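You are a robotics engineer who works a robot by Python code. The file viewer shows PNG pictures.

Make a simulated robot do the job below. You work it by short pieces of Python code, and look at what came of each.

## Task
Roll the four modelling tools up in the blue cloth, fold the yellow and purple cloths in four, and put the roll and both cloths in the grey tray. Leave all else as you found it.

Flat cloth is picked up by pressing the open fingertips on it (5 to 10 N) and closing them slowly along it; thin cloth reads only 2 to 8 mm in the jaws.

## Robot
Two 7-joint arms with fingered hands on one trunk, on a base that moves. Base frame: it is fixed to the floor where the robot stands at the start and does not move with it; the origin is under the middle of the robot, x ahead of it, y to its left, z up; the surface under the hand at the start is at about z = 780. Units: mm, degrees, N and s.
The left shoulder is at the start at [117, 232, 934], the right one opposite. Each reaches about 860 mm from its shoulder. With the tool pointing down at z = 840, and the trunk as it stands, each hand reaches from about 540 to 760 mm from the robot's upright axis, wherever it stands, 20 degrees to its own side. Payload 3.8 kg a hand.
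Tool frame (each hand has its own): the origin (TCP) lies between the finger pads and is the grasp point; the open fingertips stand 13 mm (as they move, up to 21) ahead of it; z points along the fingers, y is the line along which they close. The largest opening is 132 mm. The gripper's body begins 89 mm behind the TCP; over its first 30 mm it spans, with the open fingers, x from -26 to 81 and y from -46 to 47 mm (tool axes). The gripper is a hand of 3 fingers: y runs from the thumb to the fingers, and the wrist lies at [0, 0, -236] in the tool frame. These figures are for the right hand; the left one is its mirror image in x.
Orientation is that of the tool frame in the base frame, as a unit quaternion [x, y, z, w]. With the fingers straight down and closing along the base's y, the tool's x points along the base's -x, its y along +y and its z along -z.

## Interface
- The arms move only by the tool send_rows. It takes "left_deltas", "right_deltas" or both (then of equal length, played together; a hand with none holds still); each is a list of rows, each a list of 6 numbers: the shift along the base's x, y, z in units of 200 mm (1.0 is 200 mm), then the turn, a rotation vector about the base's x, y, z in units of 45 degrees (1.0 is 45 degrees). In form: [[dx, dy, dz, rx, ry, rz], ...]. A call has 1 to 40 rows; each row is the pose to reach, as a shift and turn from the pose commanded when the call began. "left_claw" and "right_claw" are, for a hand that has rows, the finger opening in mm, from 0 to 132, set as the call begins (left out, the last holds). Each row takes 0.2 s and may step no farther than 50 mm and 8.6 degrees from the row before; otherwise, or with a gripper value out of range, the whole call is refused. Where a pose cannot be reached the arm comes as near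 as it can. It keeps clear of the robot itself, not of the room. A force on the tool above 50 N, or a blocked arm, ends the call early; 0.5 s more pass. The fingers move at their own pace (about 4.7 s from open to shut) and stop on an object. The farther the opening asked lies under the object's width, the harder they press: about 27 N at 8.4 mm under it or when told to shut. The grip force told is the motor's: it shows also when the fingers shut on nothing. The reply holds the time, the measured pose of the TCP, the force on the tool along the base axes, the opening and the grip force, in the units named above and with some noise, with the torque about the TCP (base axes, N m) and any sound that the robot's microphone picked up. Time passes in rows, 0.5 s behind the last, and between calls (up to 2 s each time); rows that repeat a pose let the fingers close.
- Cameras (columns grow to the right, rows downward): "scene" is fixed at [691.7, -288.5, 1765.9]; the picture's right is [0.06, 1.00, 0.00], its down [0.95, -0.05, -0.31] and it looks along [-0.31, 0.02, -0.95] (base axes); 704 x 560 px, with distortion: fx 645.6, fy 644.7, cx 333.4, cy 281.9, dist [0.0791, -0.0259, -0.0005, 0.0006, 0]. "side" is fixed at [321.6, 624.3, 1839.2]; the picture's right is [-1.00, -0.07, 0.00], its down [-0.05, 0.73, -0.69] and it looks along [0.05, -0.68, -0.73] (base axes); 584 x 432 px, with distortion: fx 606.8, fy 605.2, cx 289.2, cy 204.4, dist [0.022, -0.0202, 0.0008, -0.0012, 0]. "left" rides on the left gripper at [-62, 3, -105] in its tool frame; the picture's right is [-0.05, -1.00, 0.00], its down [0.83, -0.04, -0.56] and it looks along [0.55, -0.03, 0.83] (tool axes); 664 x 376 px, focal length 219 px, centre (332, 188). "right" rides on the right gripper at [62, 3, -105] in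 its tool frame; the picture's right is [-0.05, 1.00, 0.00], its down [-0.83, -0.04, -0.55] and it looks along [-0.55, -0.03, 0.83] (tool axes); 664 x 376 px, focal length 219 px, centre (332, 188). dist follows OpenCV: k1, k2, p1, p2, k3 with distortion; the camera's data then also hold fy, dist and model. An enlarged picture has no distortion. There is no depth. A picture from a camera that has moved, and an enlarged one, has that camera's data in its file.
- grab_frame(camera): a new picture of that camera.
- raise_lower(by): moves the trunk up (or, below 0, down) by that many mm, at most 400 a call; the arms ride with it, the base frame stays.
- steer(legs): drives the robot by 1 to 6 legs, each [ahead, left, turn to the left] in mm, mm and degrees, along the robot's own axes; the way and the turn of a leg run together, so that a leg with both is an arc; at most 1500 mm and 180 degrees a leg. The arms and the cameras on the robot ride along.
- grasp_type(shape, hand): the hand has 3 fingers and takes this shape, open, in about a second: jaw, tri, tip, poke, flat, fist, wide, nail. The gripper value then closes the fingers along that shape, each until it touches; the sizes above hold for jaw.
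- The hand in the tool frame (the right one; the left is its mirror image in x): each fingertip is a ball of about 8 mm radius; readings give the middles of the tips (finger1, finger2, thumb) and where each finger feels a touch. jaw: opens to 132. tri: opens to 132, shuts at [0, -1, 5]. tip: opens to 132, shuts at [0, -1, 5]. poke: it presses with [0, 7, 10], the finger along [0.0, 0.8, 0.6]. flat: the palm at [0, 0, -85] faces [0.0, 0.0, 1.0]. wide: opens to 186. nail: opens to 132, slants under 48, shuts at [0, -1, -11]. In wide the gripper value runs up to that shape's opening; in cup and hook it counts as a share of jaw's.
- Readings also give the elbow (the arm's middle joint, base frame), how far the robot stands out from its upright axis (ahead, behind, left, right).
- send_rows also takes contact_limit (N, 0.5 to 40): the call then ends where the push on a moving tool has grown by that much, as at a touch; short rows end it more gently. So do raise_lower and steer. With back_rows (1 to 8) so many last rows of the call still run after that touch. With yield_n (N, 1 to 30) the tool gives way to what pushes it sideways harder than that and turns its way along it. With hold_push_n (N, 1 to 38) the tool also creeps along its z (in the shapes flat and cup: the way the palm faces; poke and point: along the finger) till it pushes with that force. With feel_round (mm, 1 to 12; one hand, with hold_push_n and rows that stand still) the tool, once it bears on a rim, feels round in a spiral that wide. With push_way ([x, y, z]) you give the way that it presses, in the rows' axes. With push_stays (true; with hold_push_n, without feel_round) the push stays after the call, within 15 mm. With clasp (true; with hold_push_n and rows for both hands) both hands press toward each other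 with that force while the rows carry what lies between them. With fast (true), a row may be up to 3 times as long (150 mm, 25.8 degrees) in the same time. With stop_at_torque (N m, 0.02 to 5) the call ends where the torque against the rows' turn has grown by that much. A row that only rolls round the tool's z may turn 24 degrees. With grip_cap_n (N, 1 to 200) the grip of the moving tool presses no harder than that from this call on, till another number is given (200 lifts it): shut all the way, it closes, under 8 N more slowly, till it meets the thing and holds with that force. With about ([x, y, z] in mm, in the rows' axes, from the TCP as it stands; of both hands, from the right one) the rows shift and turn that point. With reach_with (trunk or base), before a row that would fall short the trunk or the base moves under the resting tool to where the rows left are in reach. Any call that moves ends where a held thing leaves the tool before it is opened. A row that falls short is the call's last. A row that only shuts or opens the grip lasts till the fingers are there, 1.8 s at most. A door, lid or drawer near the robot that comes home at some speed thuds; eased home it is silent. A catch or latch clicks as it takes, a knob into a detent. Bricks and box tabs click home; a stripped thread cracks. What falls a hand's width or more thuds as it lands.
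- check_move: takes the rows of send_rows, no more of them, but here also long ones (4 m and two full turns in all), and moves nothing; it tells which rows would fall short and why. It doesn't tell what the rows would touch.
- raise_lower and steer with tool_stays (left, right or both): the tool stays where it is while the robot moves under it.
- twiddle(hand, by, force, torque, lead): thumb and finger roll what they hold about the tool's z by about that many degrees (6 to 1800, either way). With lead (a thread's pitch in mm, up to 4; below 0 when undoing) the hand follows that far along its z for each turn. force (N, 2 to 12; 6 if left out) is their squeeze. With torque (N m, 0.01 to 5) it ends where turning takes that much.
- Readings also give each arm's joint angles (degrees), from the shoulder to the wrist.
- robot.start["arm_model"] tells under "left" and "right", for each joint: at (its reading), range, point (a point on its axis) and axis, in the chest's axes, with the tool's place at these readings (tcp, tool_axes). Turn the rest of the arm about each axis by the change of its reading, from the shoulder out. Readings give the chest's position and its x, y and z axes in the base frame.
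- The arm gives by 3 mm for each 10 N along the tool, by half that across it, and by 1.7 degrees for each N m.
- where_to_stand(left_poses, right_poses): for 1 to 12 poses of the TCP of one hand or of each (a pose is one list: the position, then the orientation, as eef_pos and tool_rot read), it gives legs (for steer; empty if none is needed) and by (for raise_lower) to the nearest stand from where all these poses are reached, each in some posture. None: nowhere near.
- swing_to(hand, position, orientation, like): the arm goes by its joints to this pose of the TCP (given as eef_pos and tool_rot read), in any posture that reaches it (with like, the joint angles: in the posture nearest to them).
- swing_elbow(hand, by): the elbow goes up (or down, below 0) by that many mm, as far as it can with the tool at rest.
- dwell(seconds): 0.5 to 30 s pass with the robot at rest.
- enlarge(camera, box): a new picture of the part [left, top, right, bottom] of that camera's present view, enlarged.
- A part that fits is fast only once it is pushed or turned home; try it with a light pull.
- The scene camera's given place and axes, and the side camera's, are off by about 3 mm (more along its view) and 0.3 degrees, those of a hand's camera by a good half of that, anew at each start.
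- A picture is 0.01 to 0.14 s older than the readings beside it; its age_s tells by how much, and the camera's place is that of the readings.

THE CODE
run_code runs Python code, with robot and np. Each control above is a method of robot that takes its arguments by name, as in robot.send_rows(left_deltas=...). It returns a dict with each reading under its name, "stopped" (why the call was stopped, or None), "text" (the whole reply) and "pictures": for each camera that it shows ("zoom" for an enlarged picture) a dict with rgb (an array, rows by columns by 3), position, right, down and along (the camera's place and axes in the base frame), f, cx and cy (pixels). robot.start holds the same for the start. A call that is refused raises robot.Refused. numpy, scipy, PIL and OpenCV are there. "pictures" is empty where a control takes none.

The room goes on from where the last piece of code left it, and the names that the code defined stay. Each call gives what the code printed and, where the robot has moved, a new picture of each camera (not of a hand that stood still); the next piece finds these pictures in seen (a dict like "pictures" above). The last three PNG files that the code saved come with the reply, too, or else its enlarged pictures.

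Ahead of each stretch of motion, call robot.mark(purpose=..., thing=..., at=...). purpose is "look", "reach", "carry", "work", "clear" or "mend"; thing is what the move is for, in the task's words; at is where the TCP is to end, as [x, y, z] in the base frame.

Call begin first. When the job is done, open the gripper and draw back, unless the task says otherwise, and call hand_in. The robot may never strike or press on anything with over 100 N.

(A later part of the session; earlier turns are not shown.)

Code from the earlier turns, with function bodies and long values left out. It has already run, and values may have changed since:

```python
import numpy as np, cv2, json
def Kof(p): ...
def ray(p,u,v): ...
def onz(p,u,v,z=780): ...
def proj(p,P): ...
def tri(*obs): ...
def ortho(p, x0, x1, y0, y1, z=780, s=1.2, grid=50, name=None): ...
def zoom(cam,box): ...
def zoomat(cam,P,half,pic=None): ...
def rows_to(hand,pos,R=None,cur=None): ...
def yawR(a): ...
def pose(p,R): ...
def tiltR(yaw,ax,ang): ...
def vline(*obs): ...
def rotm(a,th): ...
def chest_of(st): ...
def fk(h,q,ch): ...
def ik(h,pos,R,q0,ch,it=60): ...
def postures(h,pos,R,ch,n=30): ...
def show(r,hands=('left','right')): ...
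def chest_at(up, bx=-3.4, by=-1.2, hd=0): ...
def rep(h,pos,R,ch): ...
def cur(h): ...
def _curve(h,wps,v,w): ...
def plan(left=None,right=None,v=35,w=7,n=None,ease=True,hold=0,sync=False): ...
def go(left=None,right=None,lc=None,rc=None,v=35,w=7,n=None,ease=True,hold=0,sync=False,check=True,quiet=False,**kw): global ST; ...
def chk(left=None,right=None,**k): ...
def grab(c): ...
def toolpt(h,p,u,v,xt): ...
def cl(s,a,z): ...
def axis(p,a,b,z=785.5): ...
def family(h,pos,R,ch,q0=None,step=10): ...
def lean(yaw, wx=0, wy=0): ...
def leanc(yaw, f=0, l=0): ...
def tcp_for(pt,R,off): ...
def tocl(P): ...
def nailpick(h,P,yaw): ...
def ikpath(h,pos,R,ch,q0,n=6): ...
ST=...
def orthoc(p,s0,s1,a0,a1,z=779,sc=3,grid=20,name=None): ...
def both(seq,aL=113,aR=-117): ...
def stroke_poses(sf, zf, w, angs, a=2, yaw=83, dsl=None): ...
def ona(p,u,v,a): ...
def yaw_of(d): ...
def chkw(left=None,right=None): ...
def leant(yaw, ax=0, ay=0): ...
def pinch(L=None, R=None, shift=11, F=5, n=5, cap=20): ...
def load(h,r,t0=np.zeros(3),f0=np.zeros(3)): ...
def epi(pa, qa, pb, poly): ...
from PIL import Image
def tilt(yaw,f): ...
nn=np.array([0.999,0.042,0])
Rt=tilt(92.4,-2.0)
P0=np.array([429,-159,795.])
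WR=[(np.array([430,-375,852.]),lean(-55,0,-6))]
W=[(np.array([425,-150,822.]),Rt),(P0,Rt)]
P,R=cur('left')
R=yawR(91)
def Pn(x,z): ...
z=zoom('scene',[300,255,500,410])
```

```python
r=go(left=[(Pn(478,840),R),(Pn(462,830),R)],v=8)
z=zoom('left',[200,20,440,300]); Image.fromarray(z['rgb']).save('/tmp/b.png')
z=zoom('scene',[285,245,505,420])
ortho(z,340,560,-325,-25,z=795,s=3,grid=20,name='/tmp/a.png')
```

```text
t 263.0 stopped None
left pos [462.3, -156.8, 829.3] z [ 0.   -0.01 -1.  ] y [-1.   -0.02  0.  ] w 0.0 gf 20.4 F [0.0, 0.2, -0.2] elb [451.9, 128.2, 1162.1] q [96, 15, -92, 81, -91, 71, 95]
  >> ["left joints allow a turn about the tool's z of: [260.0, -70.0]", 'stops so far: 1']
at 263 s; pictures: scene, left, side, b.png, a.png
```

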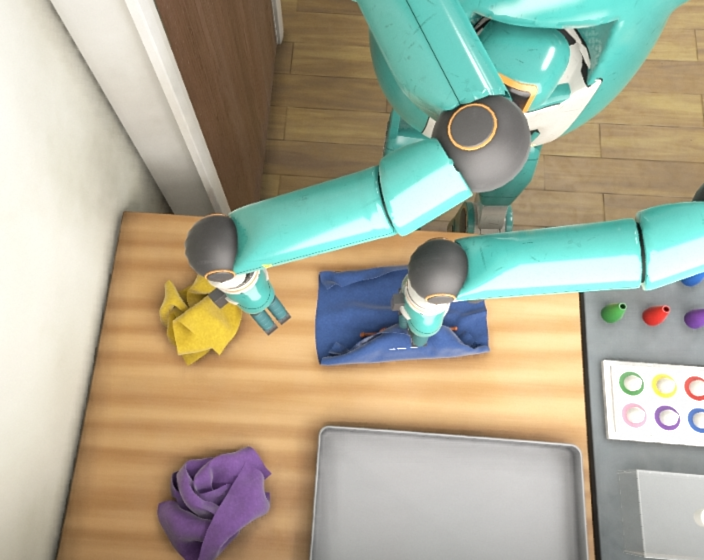

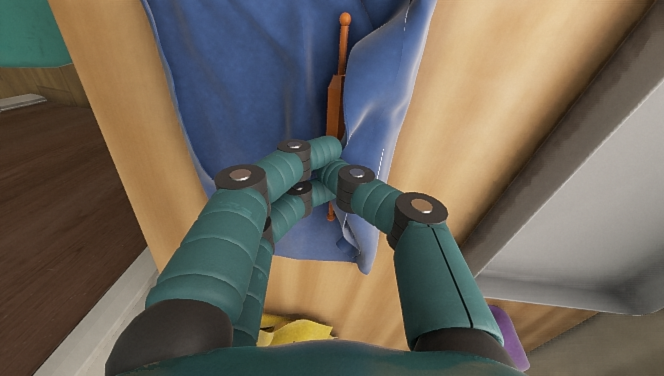

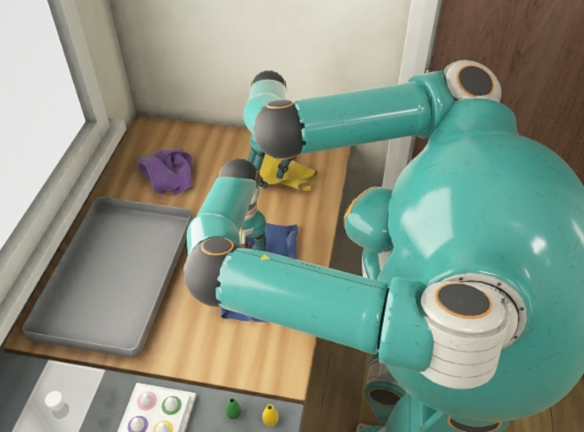

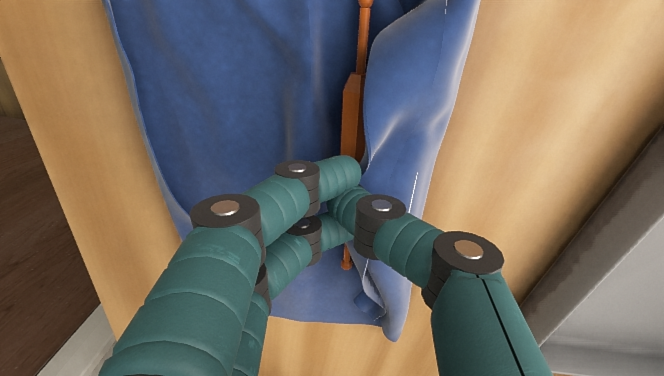

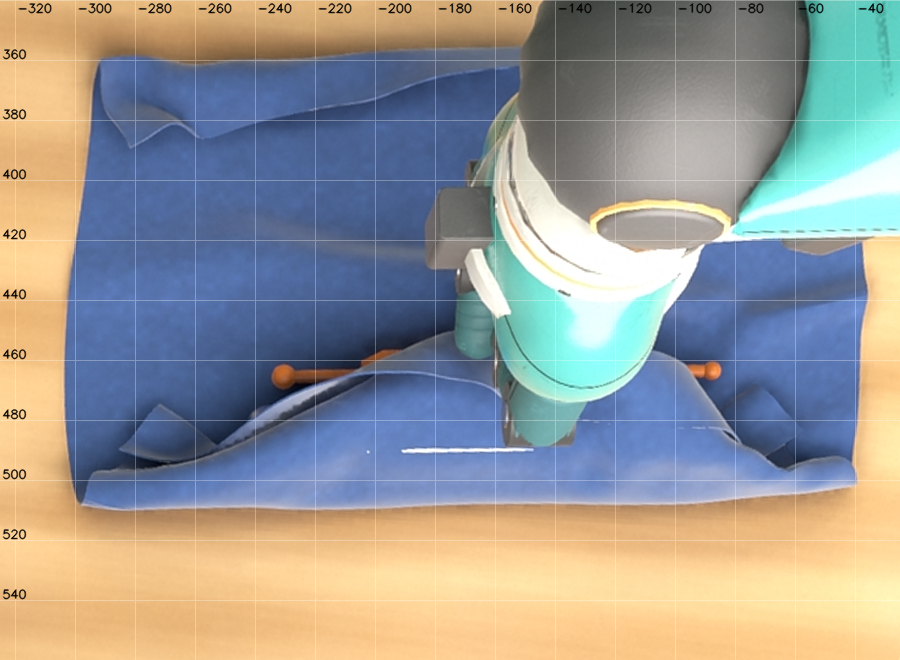

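```python
r=go(left=[(Pn(451,817),R),(Pn(443,802),R)],v=7)
z=zoom('left',[200,0,440,300]); Image.fromarray(z['rgb']).save('/tmp/b.png')
z=zoom('scene',[285,245,505,420])
ortho(z,340,560,-325,-25,z=795,s=3,grid=20,name='/tmp/a.png')
```

```text
t 264.5 stopped None
left pos [443.2, -156.6, 802.1] z [-0.  0. -1.] y [-1.   -0.02 -0.  ] w 0.0 gf 20.2 F [-0.3, -0.1, 0.0] elb [448.9, 122.1, 1146.1] q [94, 13, -94, 82, -94, 69, 98]
  >> ["left joints allow a turn about the tool's z of: [270.0, -70.0]", 'stops so far: 1']
at 265 s; pictures: scene, left, side, b.png, a.png
```

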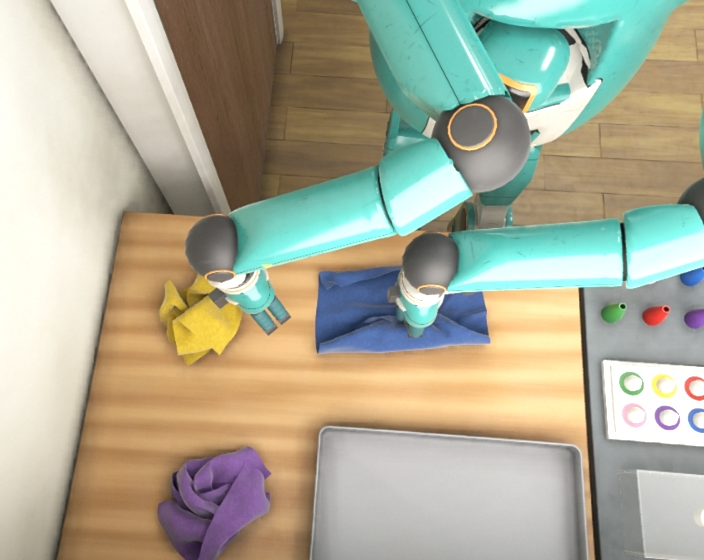

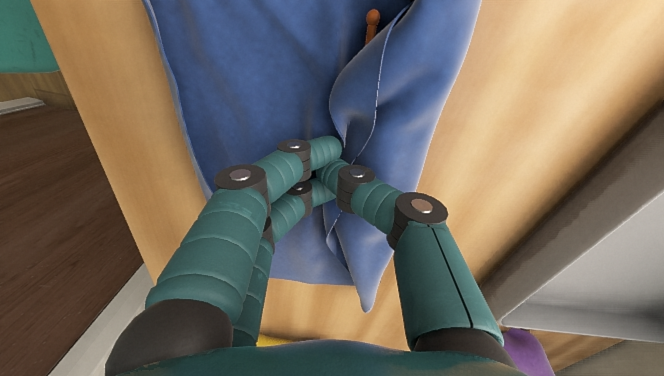

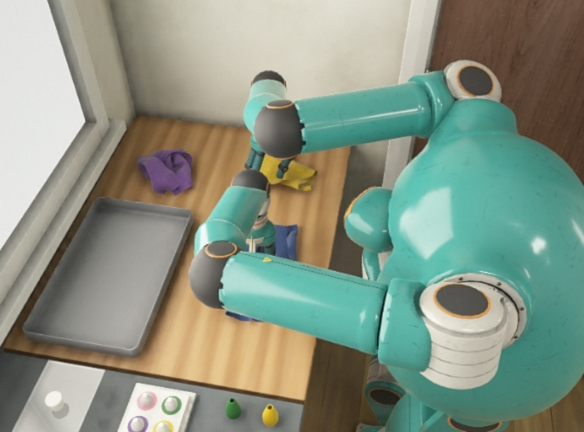

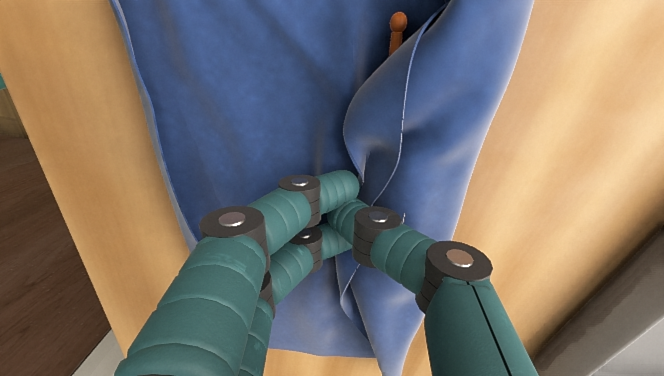

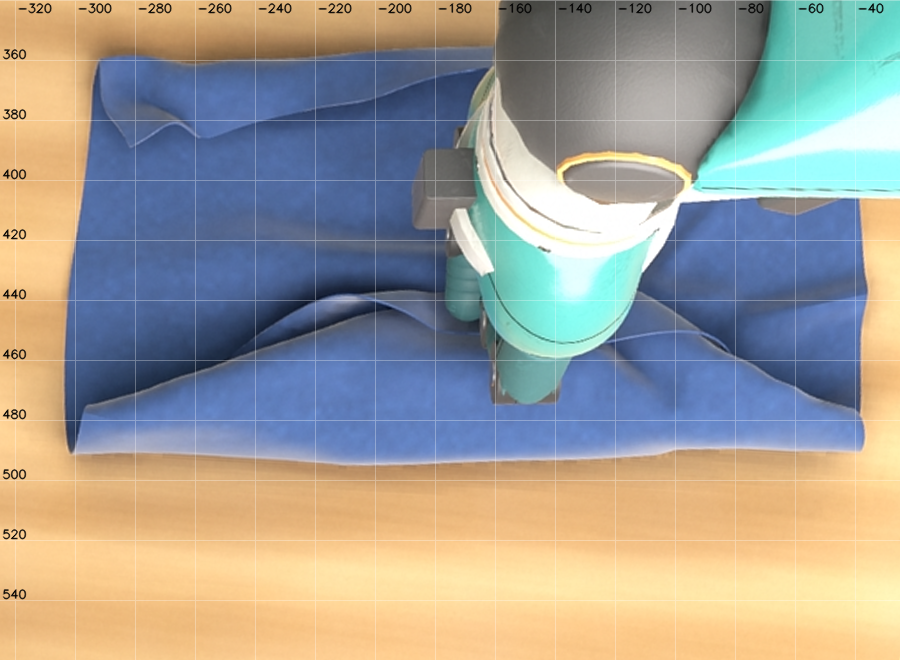

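```python
P=cur('left')[0]
r=go(left=[(P+np.array([-5,0,0.]),R)],lc=10,n=3,quiet=True)
r=go(left=[(P+np.array([-8,0,26.]),R),(np.array([400,-110,845.]),yawR(91)),(np.array([368,-45,840.]),yawR(91))],lc=24,v=28)
z=zoom('scene',[285,235,505,410])
ortho(z,320,540,-325,-15,z=790,s=3,grid=20,name='/tmp/a.png')
z=zoom('left',[220,80,520,330]); Image.fromarray(z['rgb']).save('/tmp/b.png')
z=zoom('right',[320,0,664,170]); Image.fromarray(z['rgb']).save('/tmp/c.png')
```

```text
t 267.6 stopped None
left pos [368.0, -45.0, 839.6] z [-0. -0. -1.] y [-1.   -0.03  0.  ] w 24.5 gf 0.1 F [0.0, 0.0, -0.3] elb [468.0, 215.1, 1185.9] q [96, 31, -96, 118, -100, 69, 118]
  >> ["left joints allow a turn about the tool's z of: [290.0, -70.0]", 'stops so far: 1']
at 268 s; pictures: scene, left, side, a.png, b.png, c.png
```

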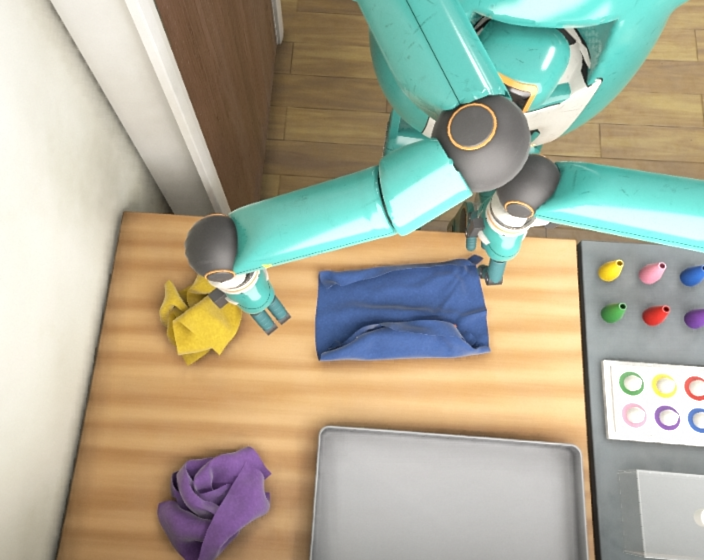

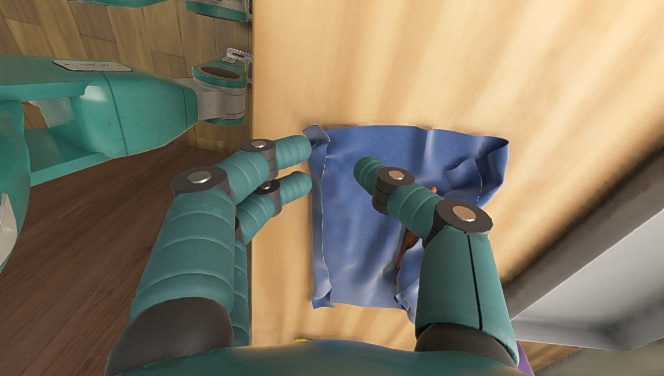

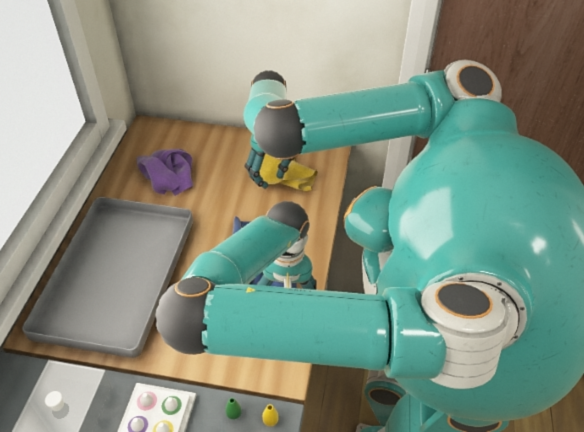

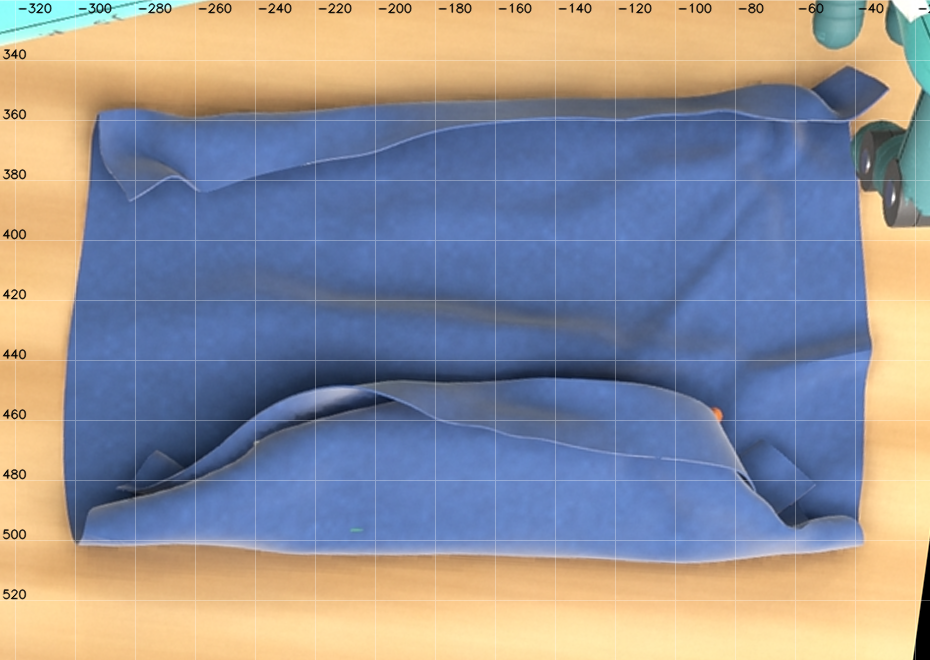

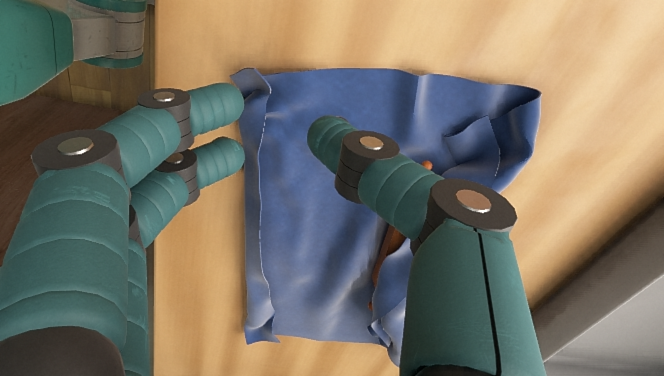

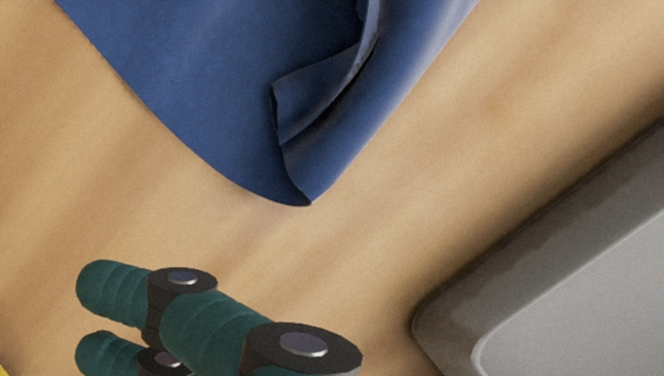

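```python
print(ST['stands out'])
robot.mark(purpose="reach",thing="blue cloth",at=[368,-268,796])
r=robot.steer(legs=[[0,70,0]],tool_stays='left')
ST.update(r); show(r); print(r['stopped'], r['robot x, y, heading'])
```

```text
[460.0, 280.0, 340.0, 390.0]
t 270.1 stopped stopped in leg 1: the robot was blocked (the scanner: something stands in the base's way); the commanded pose is now the measured one
left pos [367.5, -45.2, 839.5] z [-0. -0. -1.] y [-1.   -0.03  0.  ] w 24.5 gf 0.1 F [-0.1, -0.1, -0.3] elb [469.1, 215.1, 1184.9] q [96, 29, -96, 117, -100, 70, 118]
right pos [430.9, -365.3, 850.9] z [-0.    0.1  -0.99] y [0.82 0.57 0.06] w 31.0 gf 0.1 F [-0.2, -0.1, 0.0] elb [383.0, -119.2, 1204.0] q [113, -11, 134, 111, 96, 73, 59]
stopped in leg 1: the robot was blocked (the scanner: something stands in the base's way); the commanded pose is now the measured one [78.8, 4.9, -8.0]
at 270 s; pictures: scene, right, side
```

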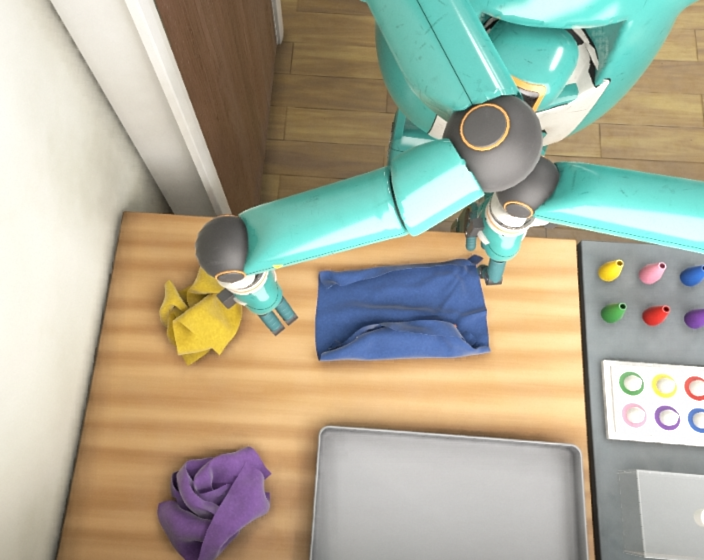

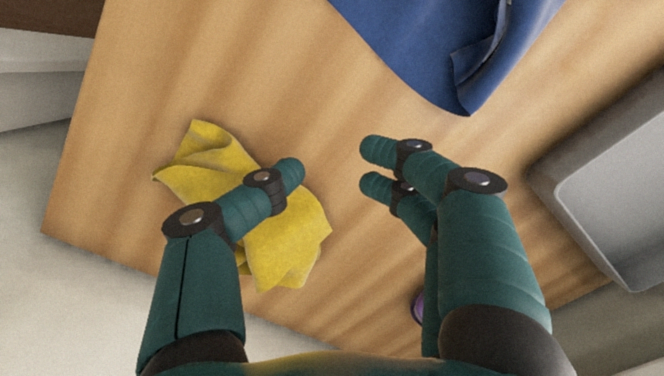

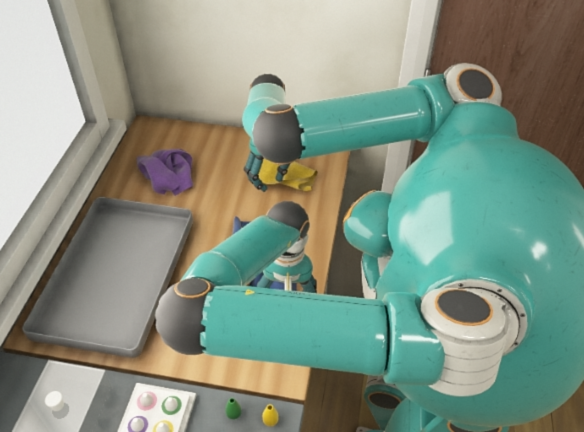

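```python
r=robot.steer(legs=[[-45,35,0]],tool_stays='left')
ST.update(r); show(r); print(r['stopped'], r['robot x, y, heading'])
for yaw in (-90,-70,90):
  for wy in (0,-5,-10):
    R=lean(yaw,0,wy)
    print(yaw,wy,chkw(right=[(np.array([385,-300,835.]),lean((yaw-55)/2,0,wy)),(np.array([372,-268,825.]),R),(np.array([368,-266,793.]),R)]))
```

```text
t 272.0 stopped None
left pos [369.1, -46.4, 838.9] z [-0. -0. -1.] y [-1.   -0.03  0.  ] w 24.5 gf 0.0 F [-0.1, 0.0, -0.2] elb [427.9, 228.9, 1178.8] q [97, 24, -93, 104, -96, 70, 109]
right pos [393.0, -325.5, 850.6] z [-0.    0.1  -0.99] y [0.82 0.57 0.06] w 31.0 gf 0.1 F [-0.2, -0.2, -0.2] elb [344.1, -78.0, 1204.0] q [113, -11, 134, 111, 96, 73, 59]
None [40.5, 42.1, -8.0]
right hand would fall short: row 3 (row 3: the arm would meet the other arm; short by 8.0 mm and 0.0 degrees; another posture of the arm reaches the last pose; with reach_with the robot looks for a place from which the rows are in
-90 0 False
every row is in reach
-90 -5 True
every row is in reach
-90 -10 True
right hand would fall short: row 3 (row 3: the arm would meet the other arm; short by 8.0 mm and 0.0 degrees; another posture of the arm reaches the last pose; with reach_with the robot looks for a place from which the rows are in
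-70 0 False
every row is in reach
-70 -5 True
every row is in reach
-70 -10 True
right hand would fall short: row 3 (row 3: the arm would meet the other arm; short by 8.0 mm and 0.0 degrees; another posture of the arm reaches the last pose; with reach_with the robot looks for a place from which the rows are in
90 0 False
every row is in reach
90 -5 True
every row is in reach
90 -10 True
at 272 s; pictures: scene, right, side
```

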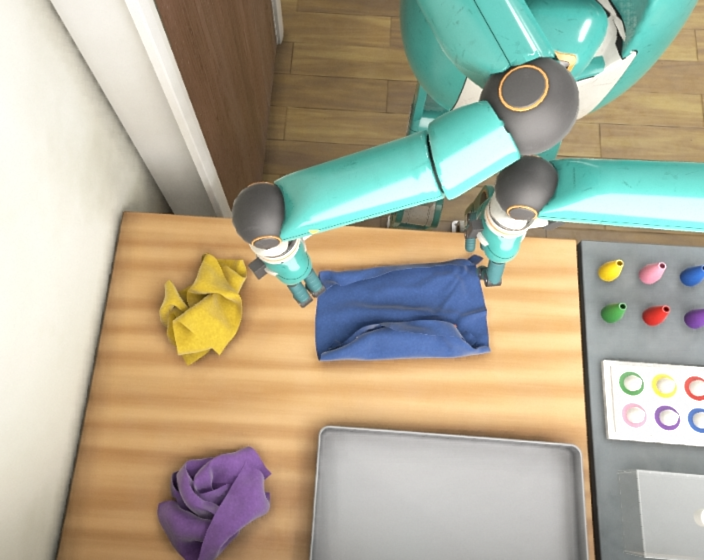

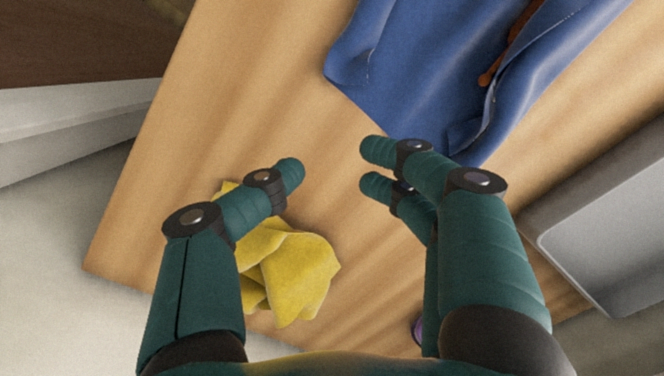

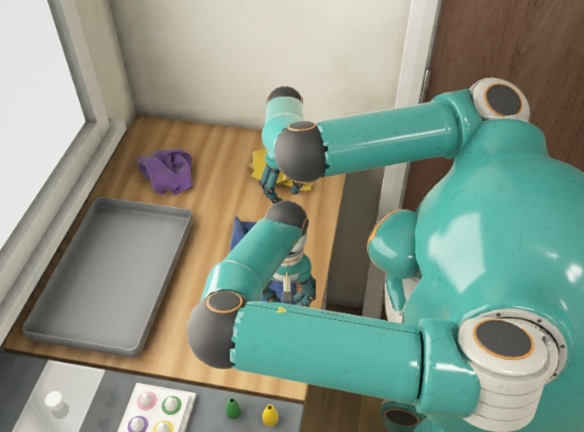

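```python
zr=zoom('right',[300,0,440,120]); Image.fromarray(zr['rgb']).save('/tmp/a.png')
zs=zoom('scene',[310,255,390,315]); Image.fromarray(zs['rgb']).save('/tmp/b.png')
zl=zoom('left',[280,100,400,320]); Image.fromarray(zl['rgb']).save('/tmp/c.png')
```

```text
at 272 s; pictures: a.png, b.png, c.png
```

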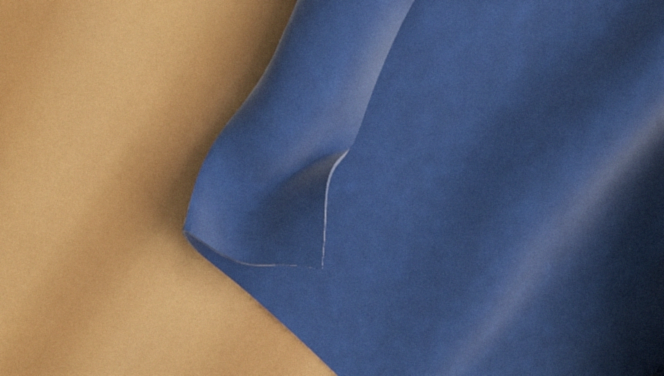

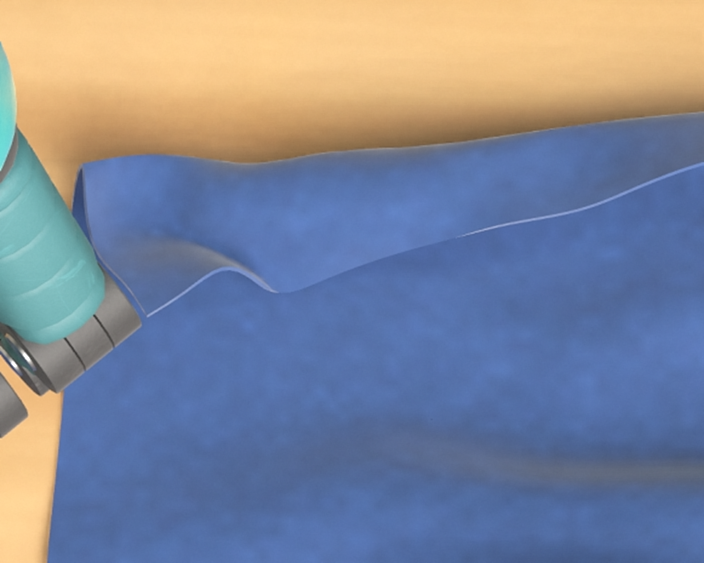

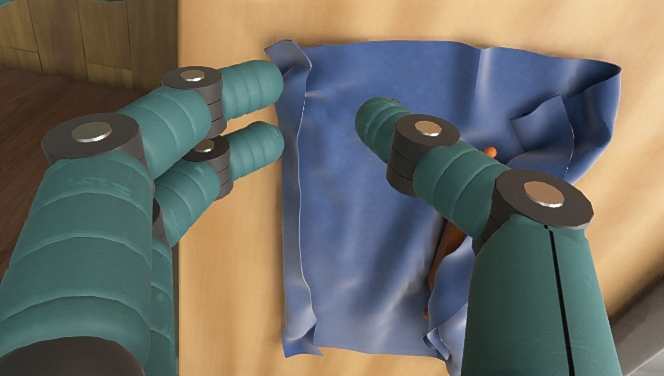

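```python
print(tri((zr,323,268),(zs,146,316)), tri((zr,323,268),(zl,321,355)))
print(tri((zr,348,150),(zs,278,292)), tri((zr,348,150),(zl,317,322)))
print(tri((zr,185,233),(zs,80,166)), tri((zr,185,233),(zl,286,358)))
# left camera rays along the free edge, at several heights; scene edge for comparison
zs2=zoom('scene',[310,250,490,300])
for z_ in (785,792,799):
    print(z_,[tuple(onz(zl,u,v,z_)[:2].round(0).astype(int).tolist()) for u,v in ((311,65),(305,100),(299,140),(300,200),(302,260),(310,295),(317,320))])
for z_ in (785,792,799):
    print('s',z_,[tuple(onz(zs,u,v,z_)[:2].round(0).astype(int).tolist()) for u,v in ((146,316),(225,268),(278,292),(380,257),(470,233),(580,208),(700,163))])
```

```text
(array([ 391.5, -279.3,  805.3]), [2.8, 2.8]) (array([ 390.6, -275.9,  792.7]), [3.1, 3.1])
(array([ 385. , -256.9,  795.1]), [1.4, 1.4]) (array([ 384.7, -252.8,  779.7]), [2.1, 2.1])
(array([ 363.7, -289.3,  806.7]), [3.1, 3.1]) (array([ 362.4, -286.4,  790.2]), [1.7, 1.7])
785 [(365, -47), (363, -64), (361, -86), (364, -126), (367, -176), (375, -212), (382, -241)]
792 [(365, -44), (363, -61), (361, -82), (364, -120), (367, -168), (374, -202), (381, -230)]
799 [(364, -41), (363, -57), (361, -78), (364, -114), (367, -160), (374, -192), (380, -219)]
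s 785 [(385, -282), (377, -267), (382, -258), (377, -239), (373, -222), (369, -202), (362, -180)]
s 792 [(388, -282), (379, -267), (384, -258), (379, -239), (375, -223), (372, -203), (364, -180)]
s 799 [(390, -282), (382, -268), (387, -258), (381, -240), (378, -223), (374, -203), (367, -181)]
at 272 s; pictures: 615_zoom.png
```

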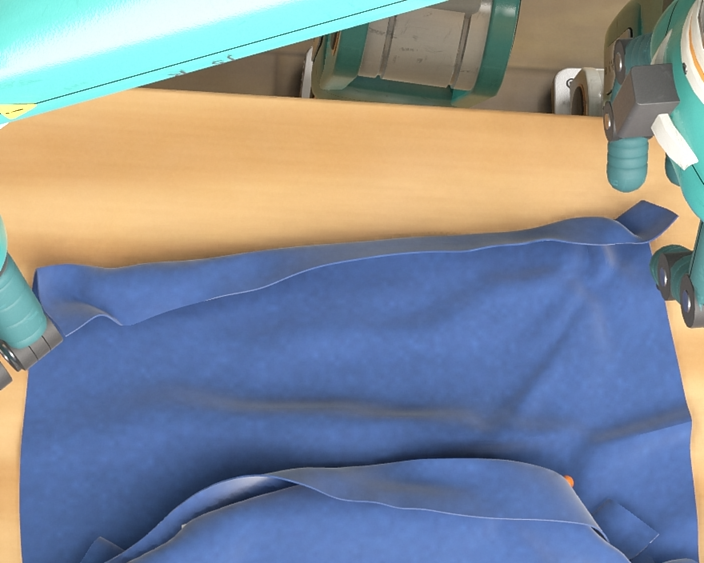

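```python
RLg=lean(91,0,5); RRg=lean(89,0,-3)
WL=[(np.array([363,-54,830.]),lean(91,0,5)),(np.array([360,-61,818.]),RLg)]
WR=[(np.array([385,-295,840.]),lean(20,0,-5)),(np.array([378,-272,818.]),RRg)]
print(chkw(left=WL+[(np.array([359,-62,795.]),RLg)],right=WR+[(np.array([362,-270,793.]),RRg)]))
robot.mark(purpose="reach",thing="blue cloth",at=[362,-270,793])
r=go(left=WL,right=WR,lc=17,rc=33,v=30,w=14,sync=True)
zr=zoom('right',[230,60,450,260]); Image.fromarray(zr['rgb']).save('/tmp/a.png')
zl=zoom('left',[230,60,450,260]); Image.fromarray(zl['rgb']).save('/tmp/c.png')
```

```text
every row is in reach
True
t 276.3 stopped None
left pos [359.6, -59.9, 818.4] z [-0.   -0.08 -1.  ] y [-1.   -0.02  0.  ] w 16.9 gf 0.1 F [0.0, -0.1, -0.3] elb [425.9, 231.1, 1160.0] q [94, 24, -94, 105, -101, 66, 112]
right pos [377.4, -271.8, 818.0] z [-0.    0.05 -1.  ] y [-1.    0.02  0.  ] w 33.5 gf 0.2 F [-0.2, -0.3, 0.2] elb [312.9, -18.0, 1174.0] q [112, -24, 137, 116, 104, 71, -81]
  >> ["left joints allow a turn about the tool's z of: [280.0, -60.0]", "right joints allow a turn about the tool's z of: [250.0, -90.0]", 'stops so far: 2']
at 276 s; pictures: scene, right, left, side, a.png, c.png
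```

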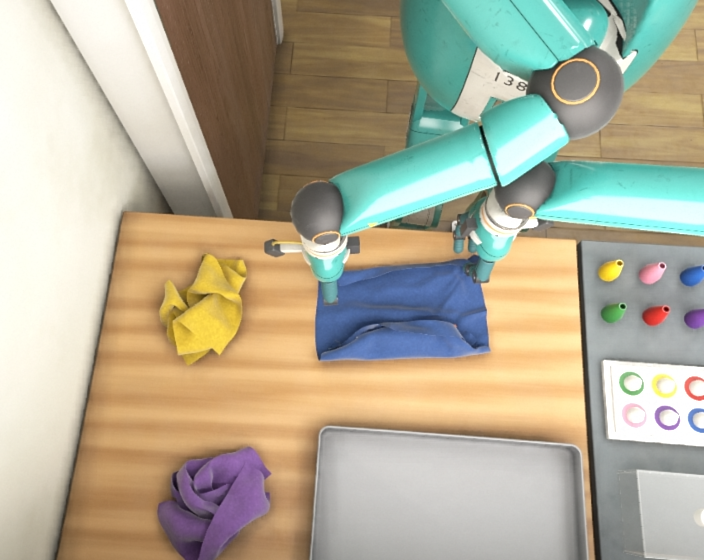

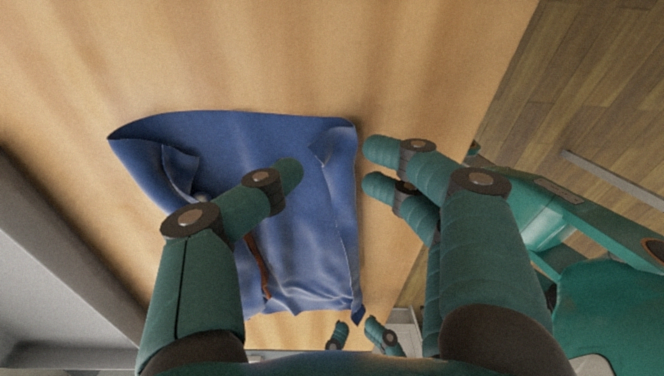

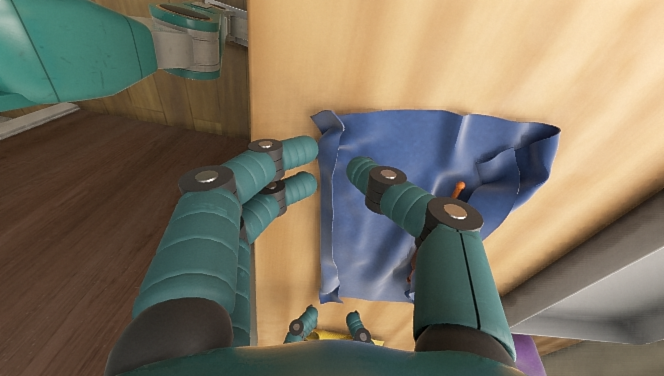

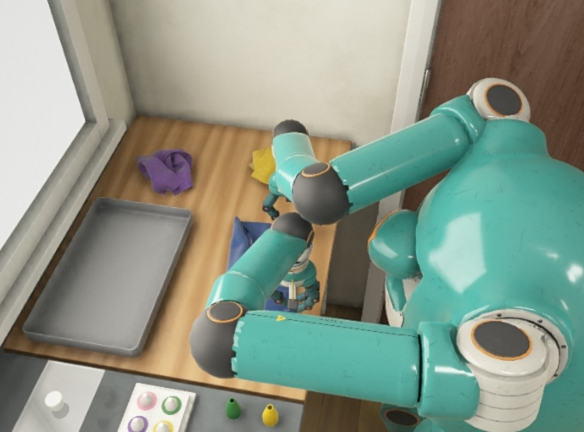

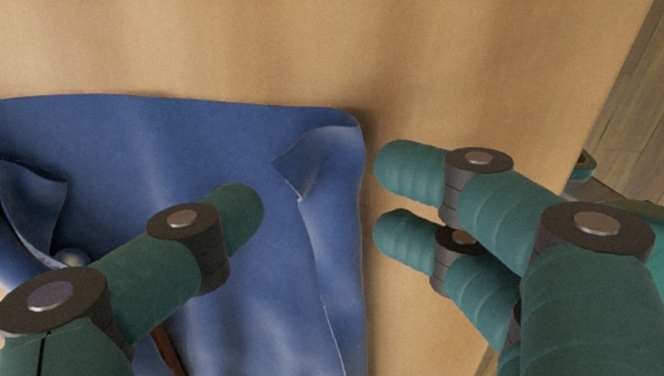

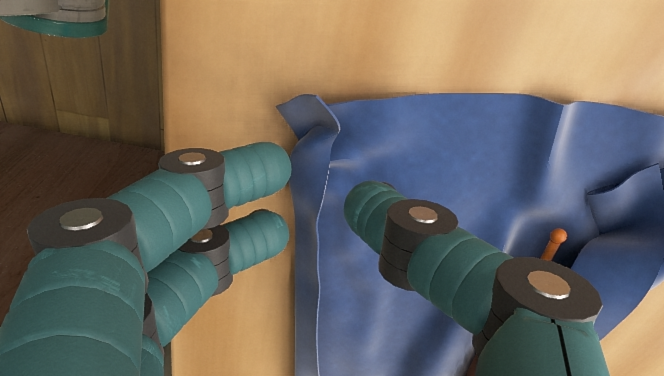

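```python
zs_=zs
for z_ in (782,790,798):
    print('R',z_,[tuple(onz(zr,u,v,z_)[:2].round(0).astype(int).tolist()) for u,v in ((272,160),(300,195),(360,128),(364,200),(325,305))])
    print('L',z_,[tuple(onz(zl,u,v,z_)[:2].round(0).astype(int).tolist()) for u,v in ((276,106),(316,95),(340,130),(329,170),(318,230),(293,200))])
print(tri((zr,272,160),(zs,146,316)))
```

```text
R 782 [(393, -275), (384, -259), (361, -284), (359, -255), (378, -199)]
L 782 [(343, -43), (356, -38), (366, -49), (363, -65), (361, -94), (350, -80)]
R 790 [(392, -278), (383, -264), (362, -288), (360, -260), (377, -207)]
L 790 [(344, -40), (356, -35), (365, -46), (363, -61), (361, -88), (351, -74)]
R 798 [(391, -282), (383, -269), (362, -291), (361, -265), (377, -215)]
L 798 [(345, -37), (356, -32), (364, -43), (362, -57), (360, -82), (351, -69)]
(array([ 390.1, -282.3,  799.2]), [0.4, 0.4])
at 276 s; pictures: none, as the robot has not moved
```

```python
r=go(left=[(np.array([359,-61,795.]),RLg)],right=[(np.array([378,-273,793.2]),RRg)],v=10)
r=go(left=[(np.array([356,-61,795.]),RLg)],right=[(np.array([362,-273,793.6]),RRg)],lc=0,rc=0,n=6,ease=False,hold=3,grip_cap_n=20)
r=go(left=[(np.array([362,-59,818.]),RLg)],right=[(np.array([366,-275,818.]),RRg)],v=10)
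zr=zoom('right',[230,60,450,330]); Image.fromarray(zr['rgb']).save('/tmp/a.png')
zl=zoom('left',[230,60,450,330]); Image.fromarray(zl['rgb']).save('/tmp/c.png')
```

```text
t 277.5 stopped None
left pos [359.3, -61.1, 794.8] z [-0.   -0.09 -1.  ] y [-1.   -0.01  0.  ] w 16.9 gf 0.3 F [-0.2, 0.1, -0.3] elb [425.1, 229.0, 1144.0] q [91, 23, -96, 103, -104, 64, 111]
right pos [378.0, -272.6, 793.4] z [ 0.    0.05 -1.  ] y [-1.    0.02 -0.  ] w 33.5 gf 0.1 F [-0.1, -0.1, 0.1] elb [316.0, -24.2, 1161.9] q [110, -23, 139, 114, 107, 68, -82]
  >> ["left joints allow a turn about the tool's z of: [280.0, -100.0]", "right joints allow a turn about the tool's z of: [250.0, -90.0]", 'stops so far: 2']
t 279.8 stopped None
left pos [355.8, -61.5, 795.3] z [-0.   -0.08 -1.  ] y [-1.   -0.02  0.  ] w 0.0 gf 20.0 F [0.1, -0.2, 0.8] elb [423.8, 227.0, 1144.3] q [92, 22, -96, 103, -104, 64, 112]
right pos [362.0, -272.9, 793.8] z [-0.    0.05 -1.  ] y [-1.    0.02  0.  ] w 0.0 gf 20.4 F [-0.3, 0.1, 0.2] elb [313.9, -20.9, 1160.9] q [110, -24, 139, 117, 108, 69, -84]
  >> ["left joints allow a turn about the tool's z of: [280.0, -90.0]", "right joints allow a turn about the tool's z of: [250.0, -80.0]", 'stops so far: 2']
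t 281.2 stopped None
left pos [361.7, -59.2, 817.8] z [-0.   -0.08 -1.  ] y [-1.   -0.02  0.  ] w 0.0 gf 8.5 F [-0.2, -0.2, -0.4] elb [425.9, 232.9, 1159.0] q [93, 24, -94, 104, -101, 66, 111]
right pos [365.9, -274.8, 818.0] z [ 0.    0.05 -1.  ] y [-1.    0.03 -0.  ] w 0.0 gf 19.8 F [-0.4, 0.1, -0.2] elb [314.1, -18.9, 1176.9] q [113, -23, 139, 119, 106, 70, -84]
  >> ["left joints allow a turn about the tool's z of: [280.0, -60.0]", "right joints allow a turn about the tool's z of: [250.0, -80.0]", 'stops so far: 2']
at 281 s; pictures: scene, right, left, side, a.png, c.png
```

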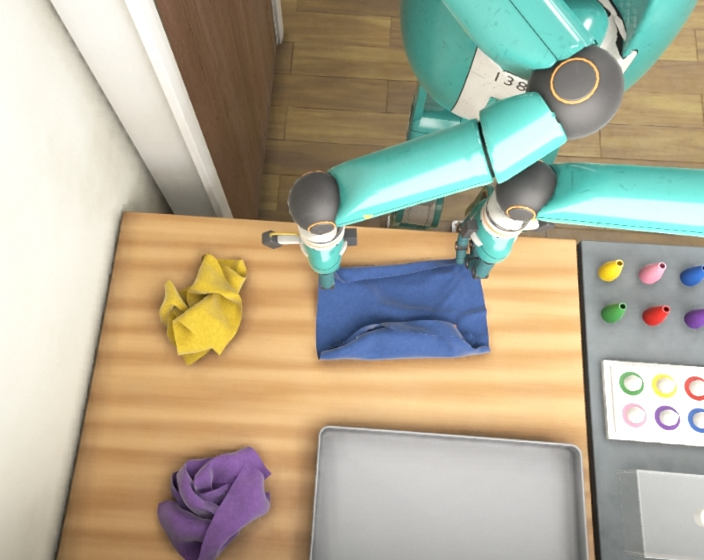

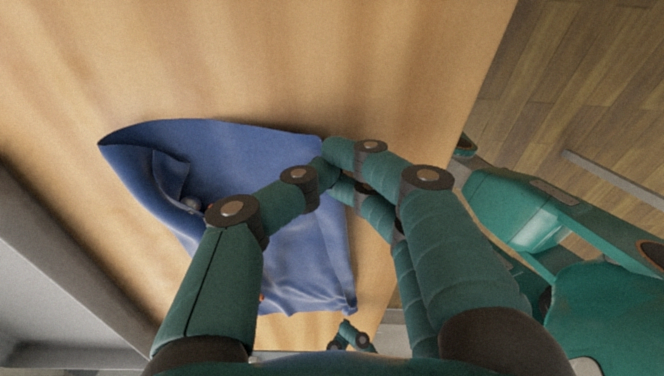

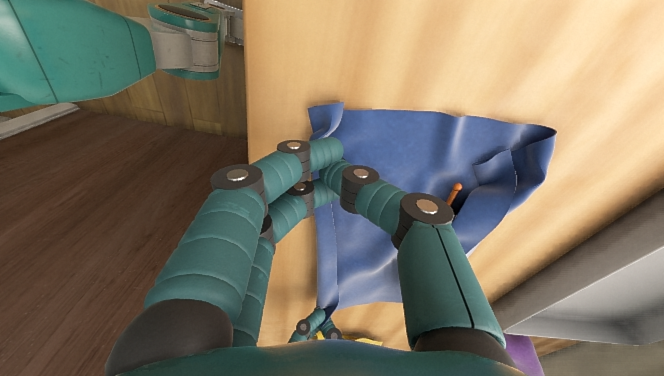

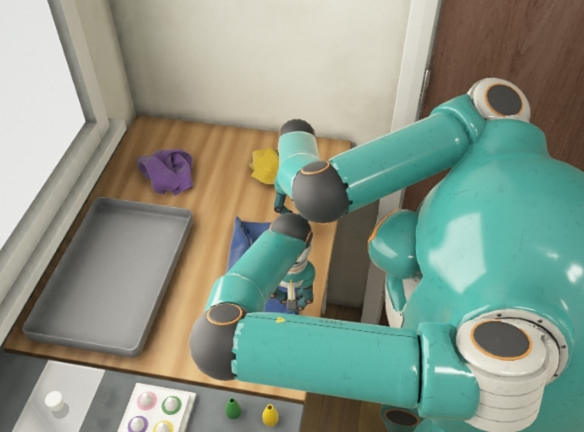

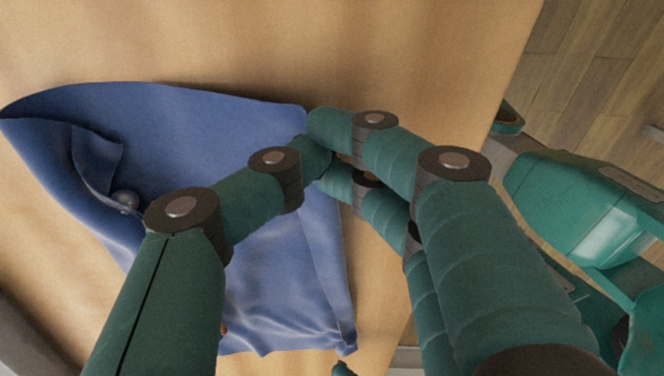

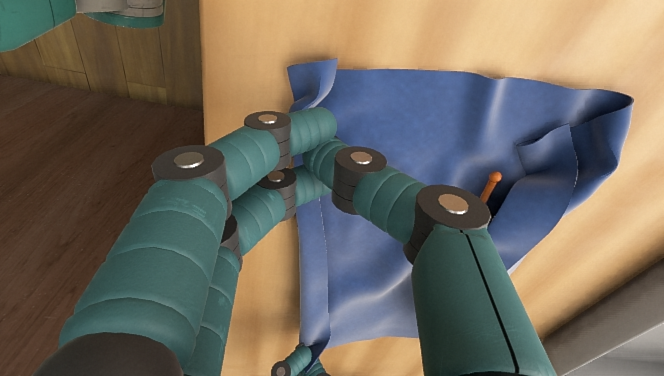

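```python
RLp=lean(91,1.3,2)
W=[(np.array([366,-54,808.]),RLp),(np.array([366,-54,795.]),RLp)]
print(chkw(left=W))
robot.mark(purpose="mend",thing="blue cloth",at=[355,-54,792])
r=go(left=W,lc=25,n=6,quiet=True)
r=go(left=[(np.array([366,-54,793.]),RLp)],n=3,hold_push_n=6,check=False)
print(ST['left_torque'])
P=cur('left')[0]
r=go(left=[(P+np.array([-11,0,0]),RLp)],lc=0,n=5,ease=False,hold=3,hold_push_n=6,grip_cap_n=20,check=False)
r=go(left=[(np.array([359,-55,816.]),lean(91,0,4))],v=10)
zl=zoom('left',[230,60,450,330]); Image.fromarray(zl['rgb']).save('/tmp/c.png')
zs=zoom('scene',[300,235,510,385]); Image.fromarray(zs['rgb']).save('/tmp/a.png')
```

```text
every row is in reach
True
t 284.4 stopped None
left pos [367.1, -54.9, 792.1] z [-0.02 -0.03 -1.  ] y [-1.   -0.02  0.02] w 25.6 gf 0.1 F [-0.2, 1.2, 8.6] elb [423.1, 224.1, 1142.8] q [91, 22, -96, 99, -100, 66, 108]
  >> ["left joints allow a turn about the tool's z of: [280.0, -90.0]", 'stops so far: 2']
[0.09, -0.14, 0.03]
t 286.5 stopped None
left pos [357.0, -55.1, 792.7] z [-0.02 -0.03 -1.  ] y [-1.   -0.02  0.02] w 0.0 gf 20.6 F [1.5, -0.5, 4.6] elb [423.1, 223.0, 1142.1] q [91, 22, -96, 101, -101, 66, 110]
  >> ["left joints allow a turn about the tool's z of: [280.0, -90.0]", 'stops so far: 2']
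t 287.6 stopped None
left pos [357.2, -54.7, 814.8] z [-0.01 -0.07 -1.  ] y [-1.   -0.02  0.01] w 0.0 gf 19.7 F [0.1, -0.3, -0.5] elb [426.0, 234.0, 1154.9] q [93, 24, -94, 105, -101, 66, 111]
  >> ["left joints allow a turn about the tool's z of: [280.0, -60.0]", 'stops so far: 2']
at 288 s; pictures: scene, left, side, c.png, a.png
```

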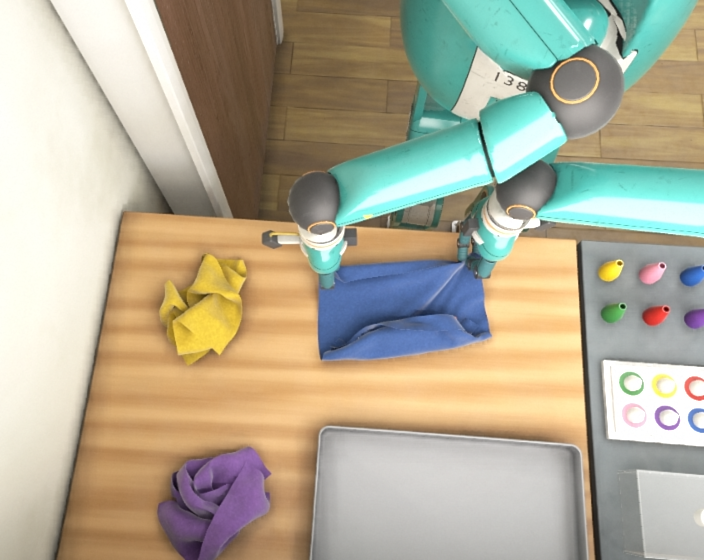

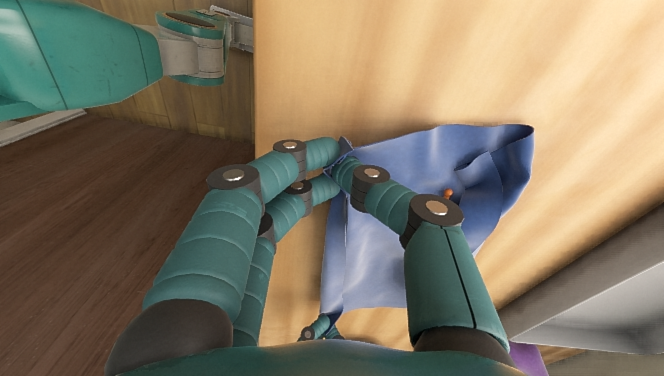

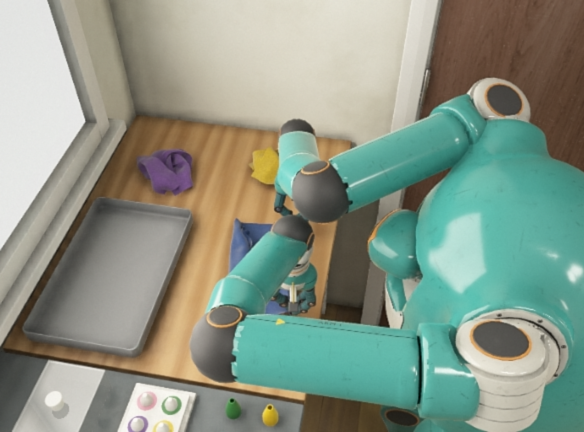

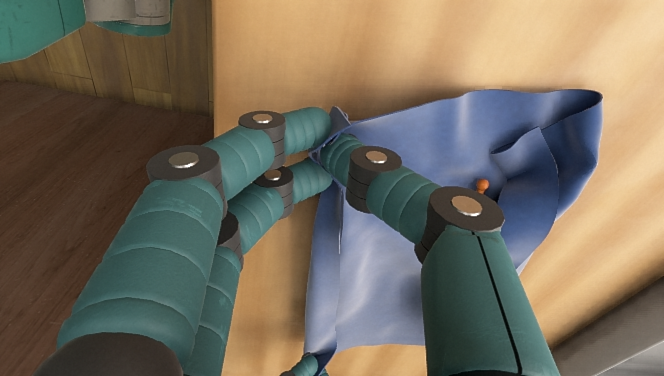

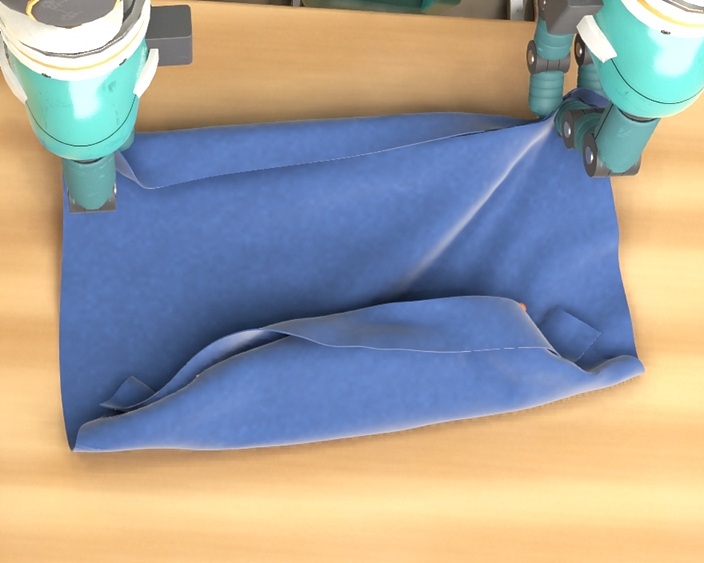

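```python
nn=np.array([0.995,0.104,0]); 
FL=np.array([432,-47,0.]); FR=np.array([455,-266,0.])
def PLs(s,z): return FL+nn*s+[0,0,z]
def PRs(s,z): return FR+nn*s+[0,0,z]
RLw=lean(94,0,6); RRw=lean(94,0,-4)
WL=[(PLs(s,z),RLw) for s,z in ((-52,845),(-17,863),(20,861),(48,841))]
WR=[(PRs(s,z),RRw) for s,z in ((-62,852),(-20,874),(24,873),(58,848))]
print(chkw(left=WL+[(PLs(70,800),RLw)],right=WR+[(PRs(84,800),RRw)]))
robot.mark(purpose="work",thing="blue cloth",at=[539,-257,800])
r=go(left=WL,right=WR,v=14,sync=True)
zs=zoom('scene',[300,255,510,405]); Image.fromarray(zs['rgb']).save('/tmp/a.png')
zl=zoom('left',[200,60,480,340]); Image.fromarray(zl['rgb']).save('/tmp/c.png')
zr=zoom('right',[200,60,480,340]); Image.fromarray(zr['rgb']).save('/tmp/b.png')
```

```text
every row is in reach
True
t 290.9 stopped None
left pos [479.5, -41.3, 840.8] z [-0.   -0.1  -0.99] y [-1.   -0.06  0.01] w 0.0 gf 20.0 F [-0.3, -0.1, -0.3] elb [429.1, 263.9, 1165.3] q [92, 30, -89, 88, -92, 67, 89]
right pos [512.4, -260.1, 848.5] z [ 0.    0.07 -1.  ] y [-1.   -0.07 -0.01] w 0.0 gf 19.8 F [-0.4, 0.0, 0.1] elb [335.0, -58.2, 1187.0] q [111, -16, 131, 87, 91, 73, -62]
  >> ["left joints allow a turn about the tool's z of: [260.0, -80.0]", "right joints allow a turn about the tool's z of: [230.0, -110.0]", 'stops so far: 2']
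at 291 s; pictures: scene, right, left, side, a.png, c.png, b.png
```

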